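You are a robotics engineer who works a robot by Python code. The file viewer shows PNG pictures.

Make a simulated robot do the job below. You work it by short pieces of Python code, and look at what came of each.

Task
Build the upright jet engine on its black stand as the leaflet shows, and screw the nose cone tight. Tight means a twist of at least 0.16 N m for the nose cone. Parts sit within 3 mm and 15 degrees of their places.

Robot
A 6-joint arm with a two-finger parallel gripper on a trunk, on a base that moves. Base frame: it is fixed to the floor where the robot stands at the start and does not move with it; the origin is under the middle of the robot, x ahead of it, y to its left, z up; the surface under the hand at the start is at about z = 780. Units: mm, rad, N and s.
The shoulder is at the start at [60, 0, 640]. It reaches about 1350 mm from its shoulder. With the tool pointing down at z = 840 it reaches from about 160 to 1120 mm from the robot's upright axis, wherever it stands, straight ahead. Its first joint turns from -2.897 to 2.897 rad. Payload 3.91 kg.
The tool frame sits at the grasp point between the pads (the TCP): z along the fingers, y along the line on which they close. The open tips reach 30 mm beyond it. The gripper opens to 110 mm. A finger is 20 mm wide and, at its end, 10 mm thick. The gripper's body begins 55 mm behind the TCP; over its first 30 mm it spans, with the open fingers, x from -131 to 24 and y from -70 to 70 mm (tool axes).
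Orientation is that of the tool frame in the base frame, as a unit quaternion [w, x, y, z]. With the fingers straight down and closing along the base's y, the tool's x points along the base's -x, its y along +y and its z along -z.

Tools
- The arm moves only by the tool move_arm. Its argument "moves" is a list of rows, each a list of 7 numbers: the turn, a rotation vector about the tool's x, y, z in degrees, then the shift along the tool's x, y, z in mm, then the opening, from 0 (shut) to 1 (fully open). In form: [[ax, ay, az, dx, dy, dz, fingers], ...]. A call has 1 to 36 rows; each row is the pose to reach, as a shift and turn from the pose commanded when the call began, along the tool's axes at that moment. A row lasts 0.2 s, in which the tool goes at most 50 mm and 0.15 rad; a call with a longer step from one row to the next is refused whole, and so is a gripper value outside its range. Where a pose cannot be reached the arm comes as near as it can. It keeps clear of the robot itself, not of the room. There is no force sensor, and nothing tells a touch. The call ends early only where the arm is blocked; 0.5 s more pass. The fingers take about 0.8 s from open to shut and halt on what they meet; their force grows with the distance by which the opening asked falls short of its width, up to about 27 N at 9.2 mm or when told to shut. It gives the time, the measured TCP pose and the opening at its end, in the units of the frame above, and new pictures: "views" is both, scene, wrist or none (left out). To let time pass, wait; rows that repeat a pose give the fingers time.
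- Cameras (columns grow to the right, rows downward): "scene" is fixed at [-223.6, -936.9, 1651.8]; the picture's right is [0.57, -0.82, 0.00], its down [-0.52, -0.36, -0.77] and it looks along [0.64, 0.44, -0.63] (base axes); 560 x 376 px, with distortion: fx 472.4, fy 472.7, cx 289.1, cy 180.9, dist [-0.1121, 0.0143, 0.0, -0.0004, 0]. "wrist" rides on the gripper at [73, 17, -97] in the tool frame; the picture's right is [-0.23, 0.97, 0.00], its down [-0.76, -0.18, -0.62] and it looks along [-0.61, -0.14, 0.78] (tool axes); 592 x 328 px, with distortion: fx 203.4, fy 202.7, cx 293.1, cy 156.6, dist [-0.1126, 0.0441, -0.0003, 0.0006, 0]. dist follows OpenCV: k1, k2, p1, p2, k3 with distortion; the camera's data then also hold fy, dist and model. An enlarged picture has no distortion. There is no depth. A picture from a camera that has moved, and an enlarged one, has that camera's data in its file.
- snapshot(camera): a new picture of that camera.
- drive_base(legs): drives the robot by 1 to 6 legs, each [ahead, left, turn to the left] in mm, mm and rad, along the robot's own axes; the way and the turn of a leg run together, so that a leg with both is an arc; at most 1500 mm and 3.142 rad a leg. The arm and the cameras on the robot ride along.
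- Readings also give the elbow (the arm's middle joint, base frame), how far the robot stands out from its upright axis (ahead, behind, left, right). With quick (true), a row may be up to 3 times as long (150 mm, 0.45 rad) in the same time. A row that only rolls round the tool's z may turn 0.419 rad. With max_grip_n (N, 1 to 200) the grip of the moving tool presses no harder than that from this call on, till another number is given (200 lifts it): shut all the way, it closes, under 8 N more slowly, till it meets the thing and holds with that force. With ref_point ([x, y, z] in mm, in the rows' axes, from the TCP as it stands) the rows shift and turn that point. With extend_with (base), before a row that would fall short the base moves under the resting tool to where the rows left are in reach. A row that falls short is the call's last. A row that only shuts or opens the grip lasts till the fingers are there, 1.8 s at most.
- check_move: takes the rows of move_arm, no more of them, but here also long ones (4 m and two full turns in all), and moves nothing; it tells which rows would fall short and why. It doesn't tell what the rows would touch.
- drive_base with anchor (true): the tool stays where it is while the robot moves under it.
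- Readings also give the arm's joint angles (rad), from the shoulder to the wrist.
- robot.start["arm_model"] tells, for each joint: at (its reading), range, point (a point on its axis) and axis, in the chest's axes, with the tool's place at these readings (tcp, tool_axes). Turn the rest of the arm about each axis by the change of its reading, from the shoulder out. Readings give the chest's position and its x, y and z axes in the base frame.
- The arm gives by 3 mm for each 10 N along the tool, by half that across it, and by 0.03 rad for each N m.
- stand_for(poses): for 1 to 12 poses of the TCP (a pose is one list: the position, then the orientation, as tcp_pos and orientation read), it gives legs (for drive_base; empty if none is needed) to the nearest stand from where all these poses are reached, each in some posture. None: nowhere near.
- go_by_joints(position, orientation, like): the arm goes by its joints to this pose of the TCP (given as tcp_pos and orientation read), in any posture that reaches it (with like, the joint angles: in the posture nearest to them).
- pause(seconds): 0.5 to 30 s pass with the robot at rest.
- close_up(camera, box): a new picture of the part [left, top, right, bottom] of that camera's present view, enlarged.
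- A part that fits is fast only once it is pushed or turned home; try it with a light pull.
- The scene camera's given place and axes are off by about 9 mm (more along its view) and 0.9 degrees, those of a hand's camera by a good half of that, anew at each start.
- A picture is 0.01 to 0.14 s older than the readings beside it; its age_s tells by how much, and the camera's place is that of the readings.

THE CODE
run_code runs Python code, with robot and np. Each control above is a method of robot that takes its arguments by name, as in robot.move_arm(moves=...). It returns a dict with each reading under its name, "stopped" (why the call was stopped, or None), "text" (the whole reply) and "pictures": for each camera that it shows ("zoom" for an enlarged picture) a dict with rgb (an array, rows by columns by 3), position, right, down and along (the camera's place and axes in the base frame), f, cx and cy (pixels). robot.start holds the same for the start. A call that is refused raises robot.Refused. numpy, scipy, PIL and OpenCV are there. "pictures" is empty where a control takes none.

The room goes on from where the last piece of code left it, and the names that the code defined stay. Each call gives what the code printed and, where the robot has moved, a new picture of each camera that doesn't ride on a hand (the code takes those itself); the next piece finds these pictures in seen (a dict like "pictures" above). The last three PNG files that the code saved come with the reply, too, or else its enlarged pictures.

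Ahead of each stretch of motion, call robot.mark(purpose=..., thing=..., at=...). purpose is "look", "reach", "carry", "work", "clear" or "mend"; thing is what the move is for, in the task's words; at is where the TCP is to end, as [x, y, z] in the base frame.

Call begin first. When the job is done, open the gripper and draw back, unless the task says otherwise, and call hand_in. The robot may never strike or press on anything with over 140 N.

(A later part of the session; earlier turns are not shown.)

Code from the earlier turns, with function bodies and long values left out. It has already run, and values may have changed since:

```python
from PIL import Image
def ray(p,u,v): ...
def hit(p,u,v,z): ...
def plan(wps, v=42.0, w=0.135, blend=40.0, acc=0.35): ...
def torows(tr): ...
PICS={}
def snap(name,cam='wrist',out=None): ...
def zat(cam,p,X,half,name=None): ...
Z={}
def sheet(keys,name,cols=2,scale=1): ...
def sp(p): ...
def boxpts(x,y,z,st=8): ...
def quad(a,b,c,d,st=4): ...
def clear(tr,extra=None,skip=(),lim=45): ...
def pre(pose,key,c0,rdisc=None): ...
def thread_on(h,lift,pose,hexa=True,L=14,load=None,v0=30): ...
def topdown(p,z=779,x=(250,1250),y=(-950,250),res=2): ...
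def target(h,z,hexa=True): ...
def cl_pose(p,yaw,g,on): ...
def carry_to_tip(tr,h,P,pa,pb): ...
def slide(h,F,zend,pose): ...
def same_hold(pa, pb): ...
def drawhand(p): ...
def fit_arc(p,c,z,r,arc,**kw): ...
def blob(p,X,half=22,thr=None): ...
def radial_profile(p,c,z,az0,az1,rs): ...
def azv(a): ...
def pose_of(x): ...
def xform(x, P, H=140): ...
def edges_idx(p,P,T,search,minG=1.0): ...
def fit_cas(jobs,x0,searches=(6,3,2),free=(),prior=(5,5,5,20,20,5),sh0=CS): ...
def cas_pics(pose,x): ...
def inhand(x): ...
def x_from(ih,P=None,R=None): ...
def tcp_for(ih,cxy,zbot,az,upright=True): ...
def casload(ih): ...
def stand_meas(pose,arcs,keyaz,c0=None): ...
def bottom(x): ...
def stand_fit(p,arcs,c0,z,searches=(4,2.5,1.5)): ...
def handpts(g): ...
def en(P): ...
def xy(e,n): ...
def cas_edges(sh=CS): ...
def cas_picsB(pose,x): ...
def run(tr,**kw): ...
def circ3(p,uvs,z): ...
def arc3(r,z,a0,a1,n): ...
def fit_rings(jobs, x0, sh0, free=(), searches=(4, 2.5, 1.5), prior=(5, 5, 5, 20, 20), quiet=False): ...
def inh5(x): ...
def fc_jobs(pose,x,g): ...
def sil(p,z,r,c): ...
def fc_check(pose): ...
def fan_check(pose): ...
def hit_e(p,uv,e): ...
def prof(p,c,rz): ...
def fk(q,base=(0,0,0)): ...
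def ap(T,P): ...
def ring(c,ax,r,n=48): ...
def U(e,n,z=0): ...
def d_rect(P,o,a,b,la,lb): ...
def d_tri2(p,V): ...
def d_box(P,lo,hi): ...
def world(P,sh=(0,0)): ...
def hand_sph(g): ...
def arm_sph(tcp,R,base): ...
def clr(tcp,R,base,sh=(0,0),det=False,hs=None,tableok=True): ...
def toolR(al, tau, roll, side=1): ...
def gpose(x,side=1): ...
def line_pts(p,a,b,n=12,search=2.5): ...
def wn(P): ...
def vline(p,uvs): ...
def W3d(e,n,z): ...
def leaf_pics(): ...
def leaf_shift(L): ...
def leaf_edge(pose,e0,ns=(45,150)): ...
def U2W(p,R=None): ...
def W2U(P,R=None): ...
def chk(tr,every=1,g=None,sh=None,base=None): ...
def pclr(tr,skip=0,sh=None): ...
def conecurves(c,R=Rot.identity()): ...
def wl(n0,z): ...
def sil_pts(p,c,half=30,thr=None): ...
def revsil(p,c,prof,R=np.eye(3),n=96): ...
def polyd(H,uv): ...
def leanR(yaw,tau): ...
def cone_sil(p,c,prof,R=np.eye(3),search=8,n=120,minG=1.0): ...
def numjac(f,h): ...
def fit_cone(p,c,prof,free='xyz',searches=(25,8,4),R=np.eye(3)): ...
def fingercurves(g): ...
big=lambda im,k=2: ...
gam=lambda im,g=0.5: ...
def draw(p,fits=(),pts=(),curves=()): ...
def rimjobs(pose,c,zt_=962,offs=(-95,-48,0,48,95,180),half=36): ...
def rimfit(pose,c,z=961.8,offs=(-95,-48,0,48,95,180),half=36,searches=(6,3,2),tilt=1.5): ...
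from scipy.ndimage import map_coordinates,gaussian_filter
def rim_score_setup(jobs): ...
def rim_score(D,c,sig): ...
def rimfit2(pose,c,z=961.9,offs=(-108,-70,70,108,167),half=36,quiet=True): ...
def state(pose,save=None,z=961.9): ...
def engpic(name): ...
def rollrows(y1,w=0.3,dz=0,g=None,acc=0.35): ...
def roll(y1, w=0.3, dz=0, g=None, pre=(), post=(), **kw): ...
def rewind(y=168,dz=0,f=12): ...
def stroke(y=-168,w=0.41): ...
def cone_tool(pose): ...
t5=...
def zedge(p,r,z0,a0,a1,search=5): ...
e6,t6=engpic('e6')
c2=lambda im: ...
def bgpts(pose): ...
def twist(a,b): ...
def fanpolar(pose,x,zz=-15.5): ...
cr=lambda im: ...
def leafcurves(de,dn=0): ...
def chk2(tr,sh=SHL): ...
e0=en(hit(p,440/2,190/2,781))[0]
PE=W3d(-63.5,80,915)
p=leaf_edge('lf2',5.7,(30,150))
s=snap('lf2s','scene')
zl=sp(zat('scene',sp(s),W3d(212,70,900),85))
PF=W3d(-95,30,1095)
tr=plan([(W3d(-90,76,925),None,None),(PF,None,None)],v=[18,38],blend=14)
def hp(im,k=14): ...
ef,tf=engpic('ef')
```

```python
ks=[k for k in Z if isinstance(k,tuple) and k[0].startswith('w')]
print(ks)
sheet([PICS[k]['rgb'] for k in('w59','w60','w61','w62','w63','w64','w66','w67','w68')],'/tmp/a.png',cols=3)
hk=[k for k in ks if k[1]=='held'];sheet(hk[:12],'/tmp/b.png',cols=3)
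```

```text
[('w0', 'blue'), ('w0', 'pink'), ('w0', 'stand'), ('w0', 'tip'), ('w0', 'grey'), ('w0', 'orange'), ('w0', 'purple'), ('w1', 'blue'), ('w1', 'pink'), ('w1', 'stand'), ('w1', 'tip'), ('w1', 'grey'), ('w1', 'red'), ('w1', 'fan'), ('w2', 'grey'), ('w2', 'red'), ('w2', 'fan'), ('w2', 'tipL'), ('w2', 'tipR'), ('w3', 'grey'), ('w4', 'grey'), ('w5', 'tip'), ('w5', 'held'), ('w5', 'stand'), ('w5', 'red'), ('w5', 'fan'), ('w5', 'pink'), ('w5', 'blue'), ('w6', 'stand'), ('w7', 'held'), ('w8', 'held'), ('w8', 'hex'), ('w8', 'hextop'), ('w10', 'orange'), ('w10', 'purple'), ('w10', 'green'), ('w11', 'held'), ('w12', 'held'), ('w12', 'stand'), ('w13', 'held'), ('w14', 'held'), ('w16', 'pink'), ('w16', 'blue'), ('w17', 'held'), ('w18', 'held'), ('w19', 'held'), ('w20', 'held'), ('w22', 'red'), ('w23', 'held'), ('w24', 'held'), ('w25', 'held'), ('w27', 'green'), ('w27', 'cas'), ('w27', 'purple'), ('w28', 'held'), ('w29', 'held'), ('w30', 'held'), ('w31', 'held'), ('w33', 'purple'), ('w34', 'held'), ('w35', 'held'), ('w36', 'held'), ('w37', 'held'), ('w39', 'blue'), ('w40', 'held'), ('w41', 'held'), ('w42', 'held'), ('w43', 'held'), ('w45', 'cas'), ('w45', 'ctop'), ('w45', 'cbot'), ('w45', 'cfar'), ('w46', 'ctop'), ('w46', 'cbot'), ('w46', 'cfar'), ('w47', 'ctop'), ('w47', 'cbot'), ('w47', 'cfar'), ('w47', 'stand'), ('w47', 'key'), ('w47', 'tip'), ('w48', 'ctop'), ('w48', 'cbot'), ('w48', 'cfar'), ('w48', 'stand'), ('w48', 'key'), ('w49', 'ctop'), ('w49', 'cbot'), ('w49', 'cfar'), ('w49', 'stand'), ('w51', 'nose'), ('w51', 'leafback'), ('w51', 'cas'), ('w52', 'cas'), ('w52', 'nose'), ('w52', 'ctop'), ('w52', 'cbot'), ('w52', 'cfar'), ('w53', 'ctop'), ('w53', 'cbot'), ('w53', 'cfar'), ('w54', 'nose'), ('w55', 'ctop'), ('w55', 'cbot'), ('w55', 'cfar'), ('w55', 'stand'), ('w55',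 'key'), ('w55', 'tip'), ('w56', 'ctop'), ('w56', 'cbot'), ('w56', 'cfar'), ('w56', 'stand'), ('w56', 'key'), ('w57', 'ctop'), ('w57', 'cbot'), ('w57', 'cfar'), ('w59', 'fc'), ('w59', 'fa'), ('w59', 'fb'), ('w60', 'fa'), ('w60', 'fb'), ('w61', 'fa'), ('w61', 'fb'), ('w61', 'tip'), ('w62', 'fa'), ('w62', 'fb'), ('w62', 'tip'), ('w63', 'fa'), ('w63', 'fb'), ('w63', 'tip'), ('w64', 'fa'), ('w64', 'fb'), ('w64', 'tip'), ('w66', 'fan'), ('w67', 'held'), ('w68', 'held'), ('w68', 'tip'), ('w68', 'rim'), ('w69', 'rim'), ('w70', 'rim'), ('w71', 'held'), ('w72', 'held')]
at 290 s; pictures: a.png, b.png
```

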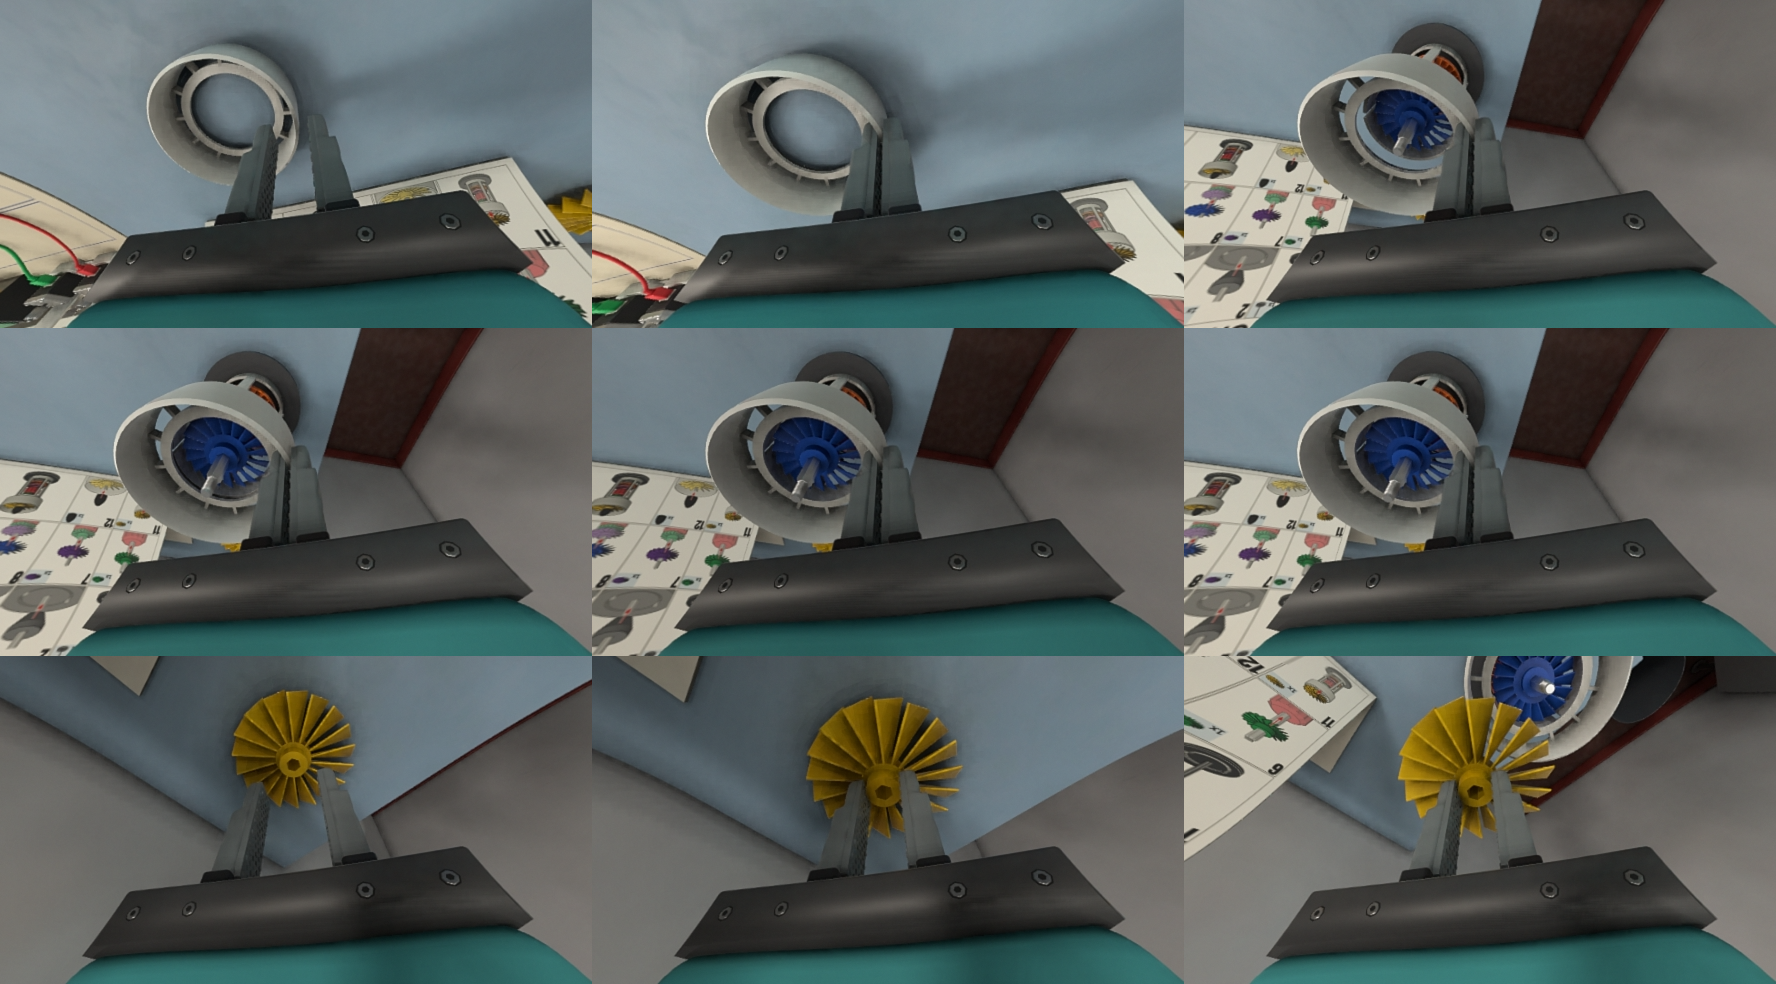

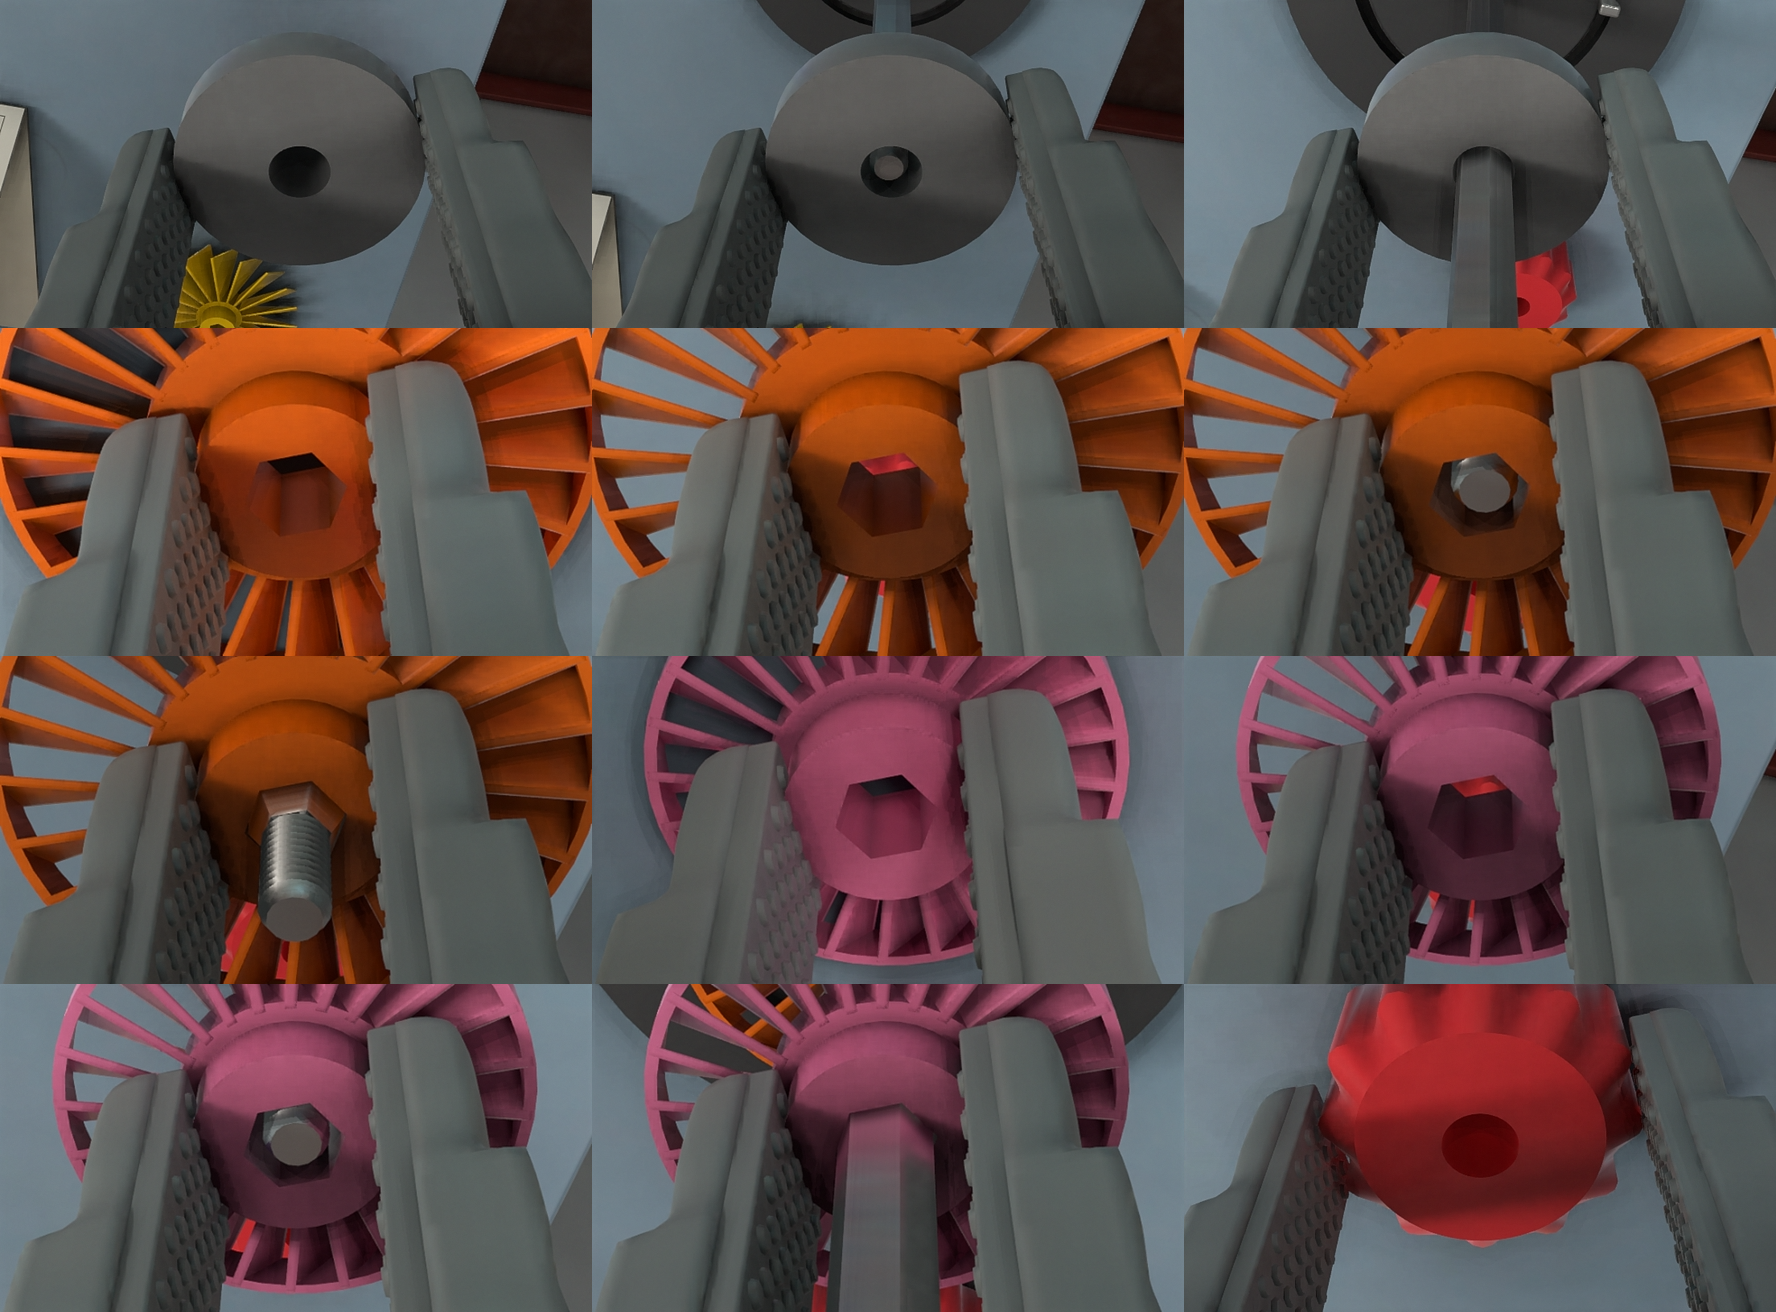

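Request:
hand_in()

```text
Handed in.
```

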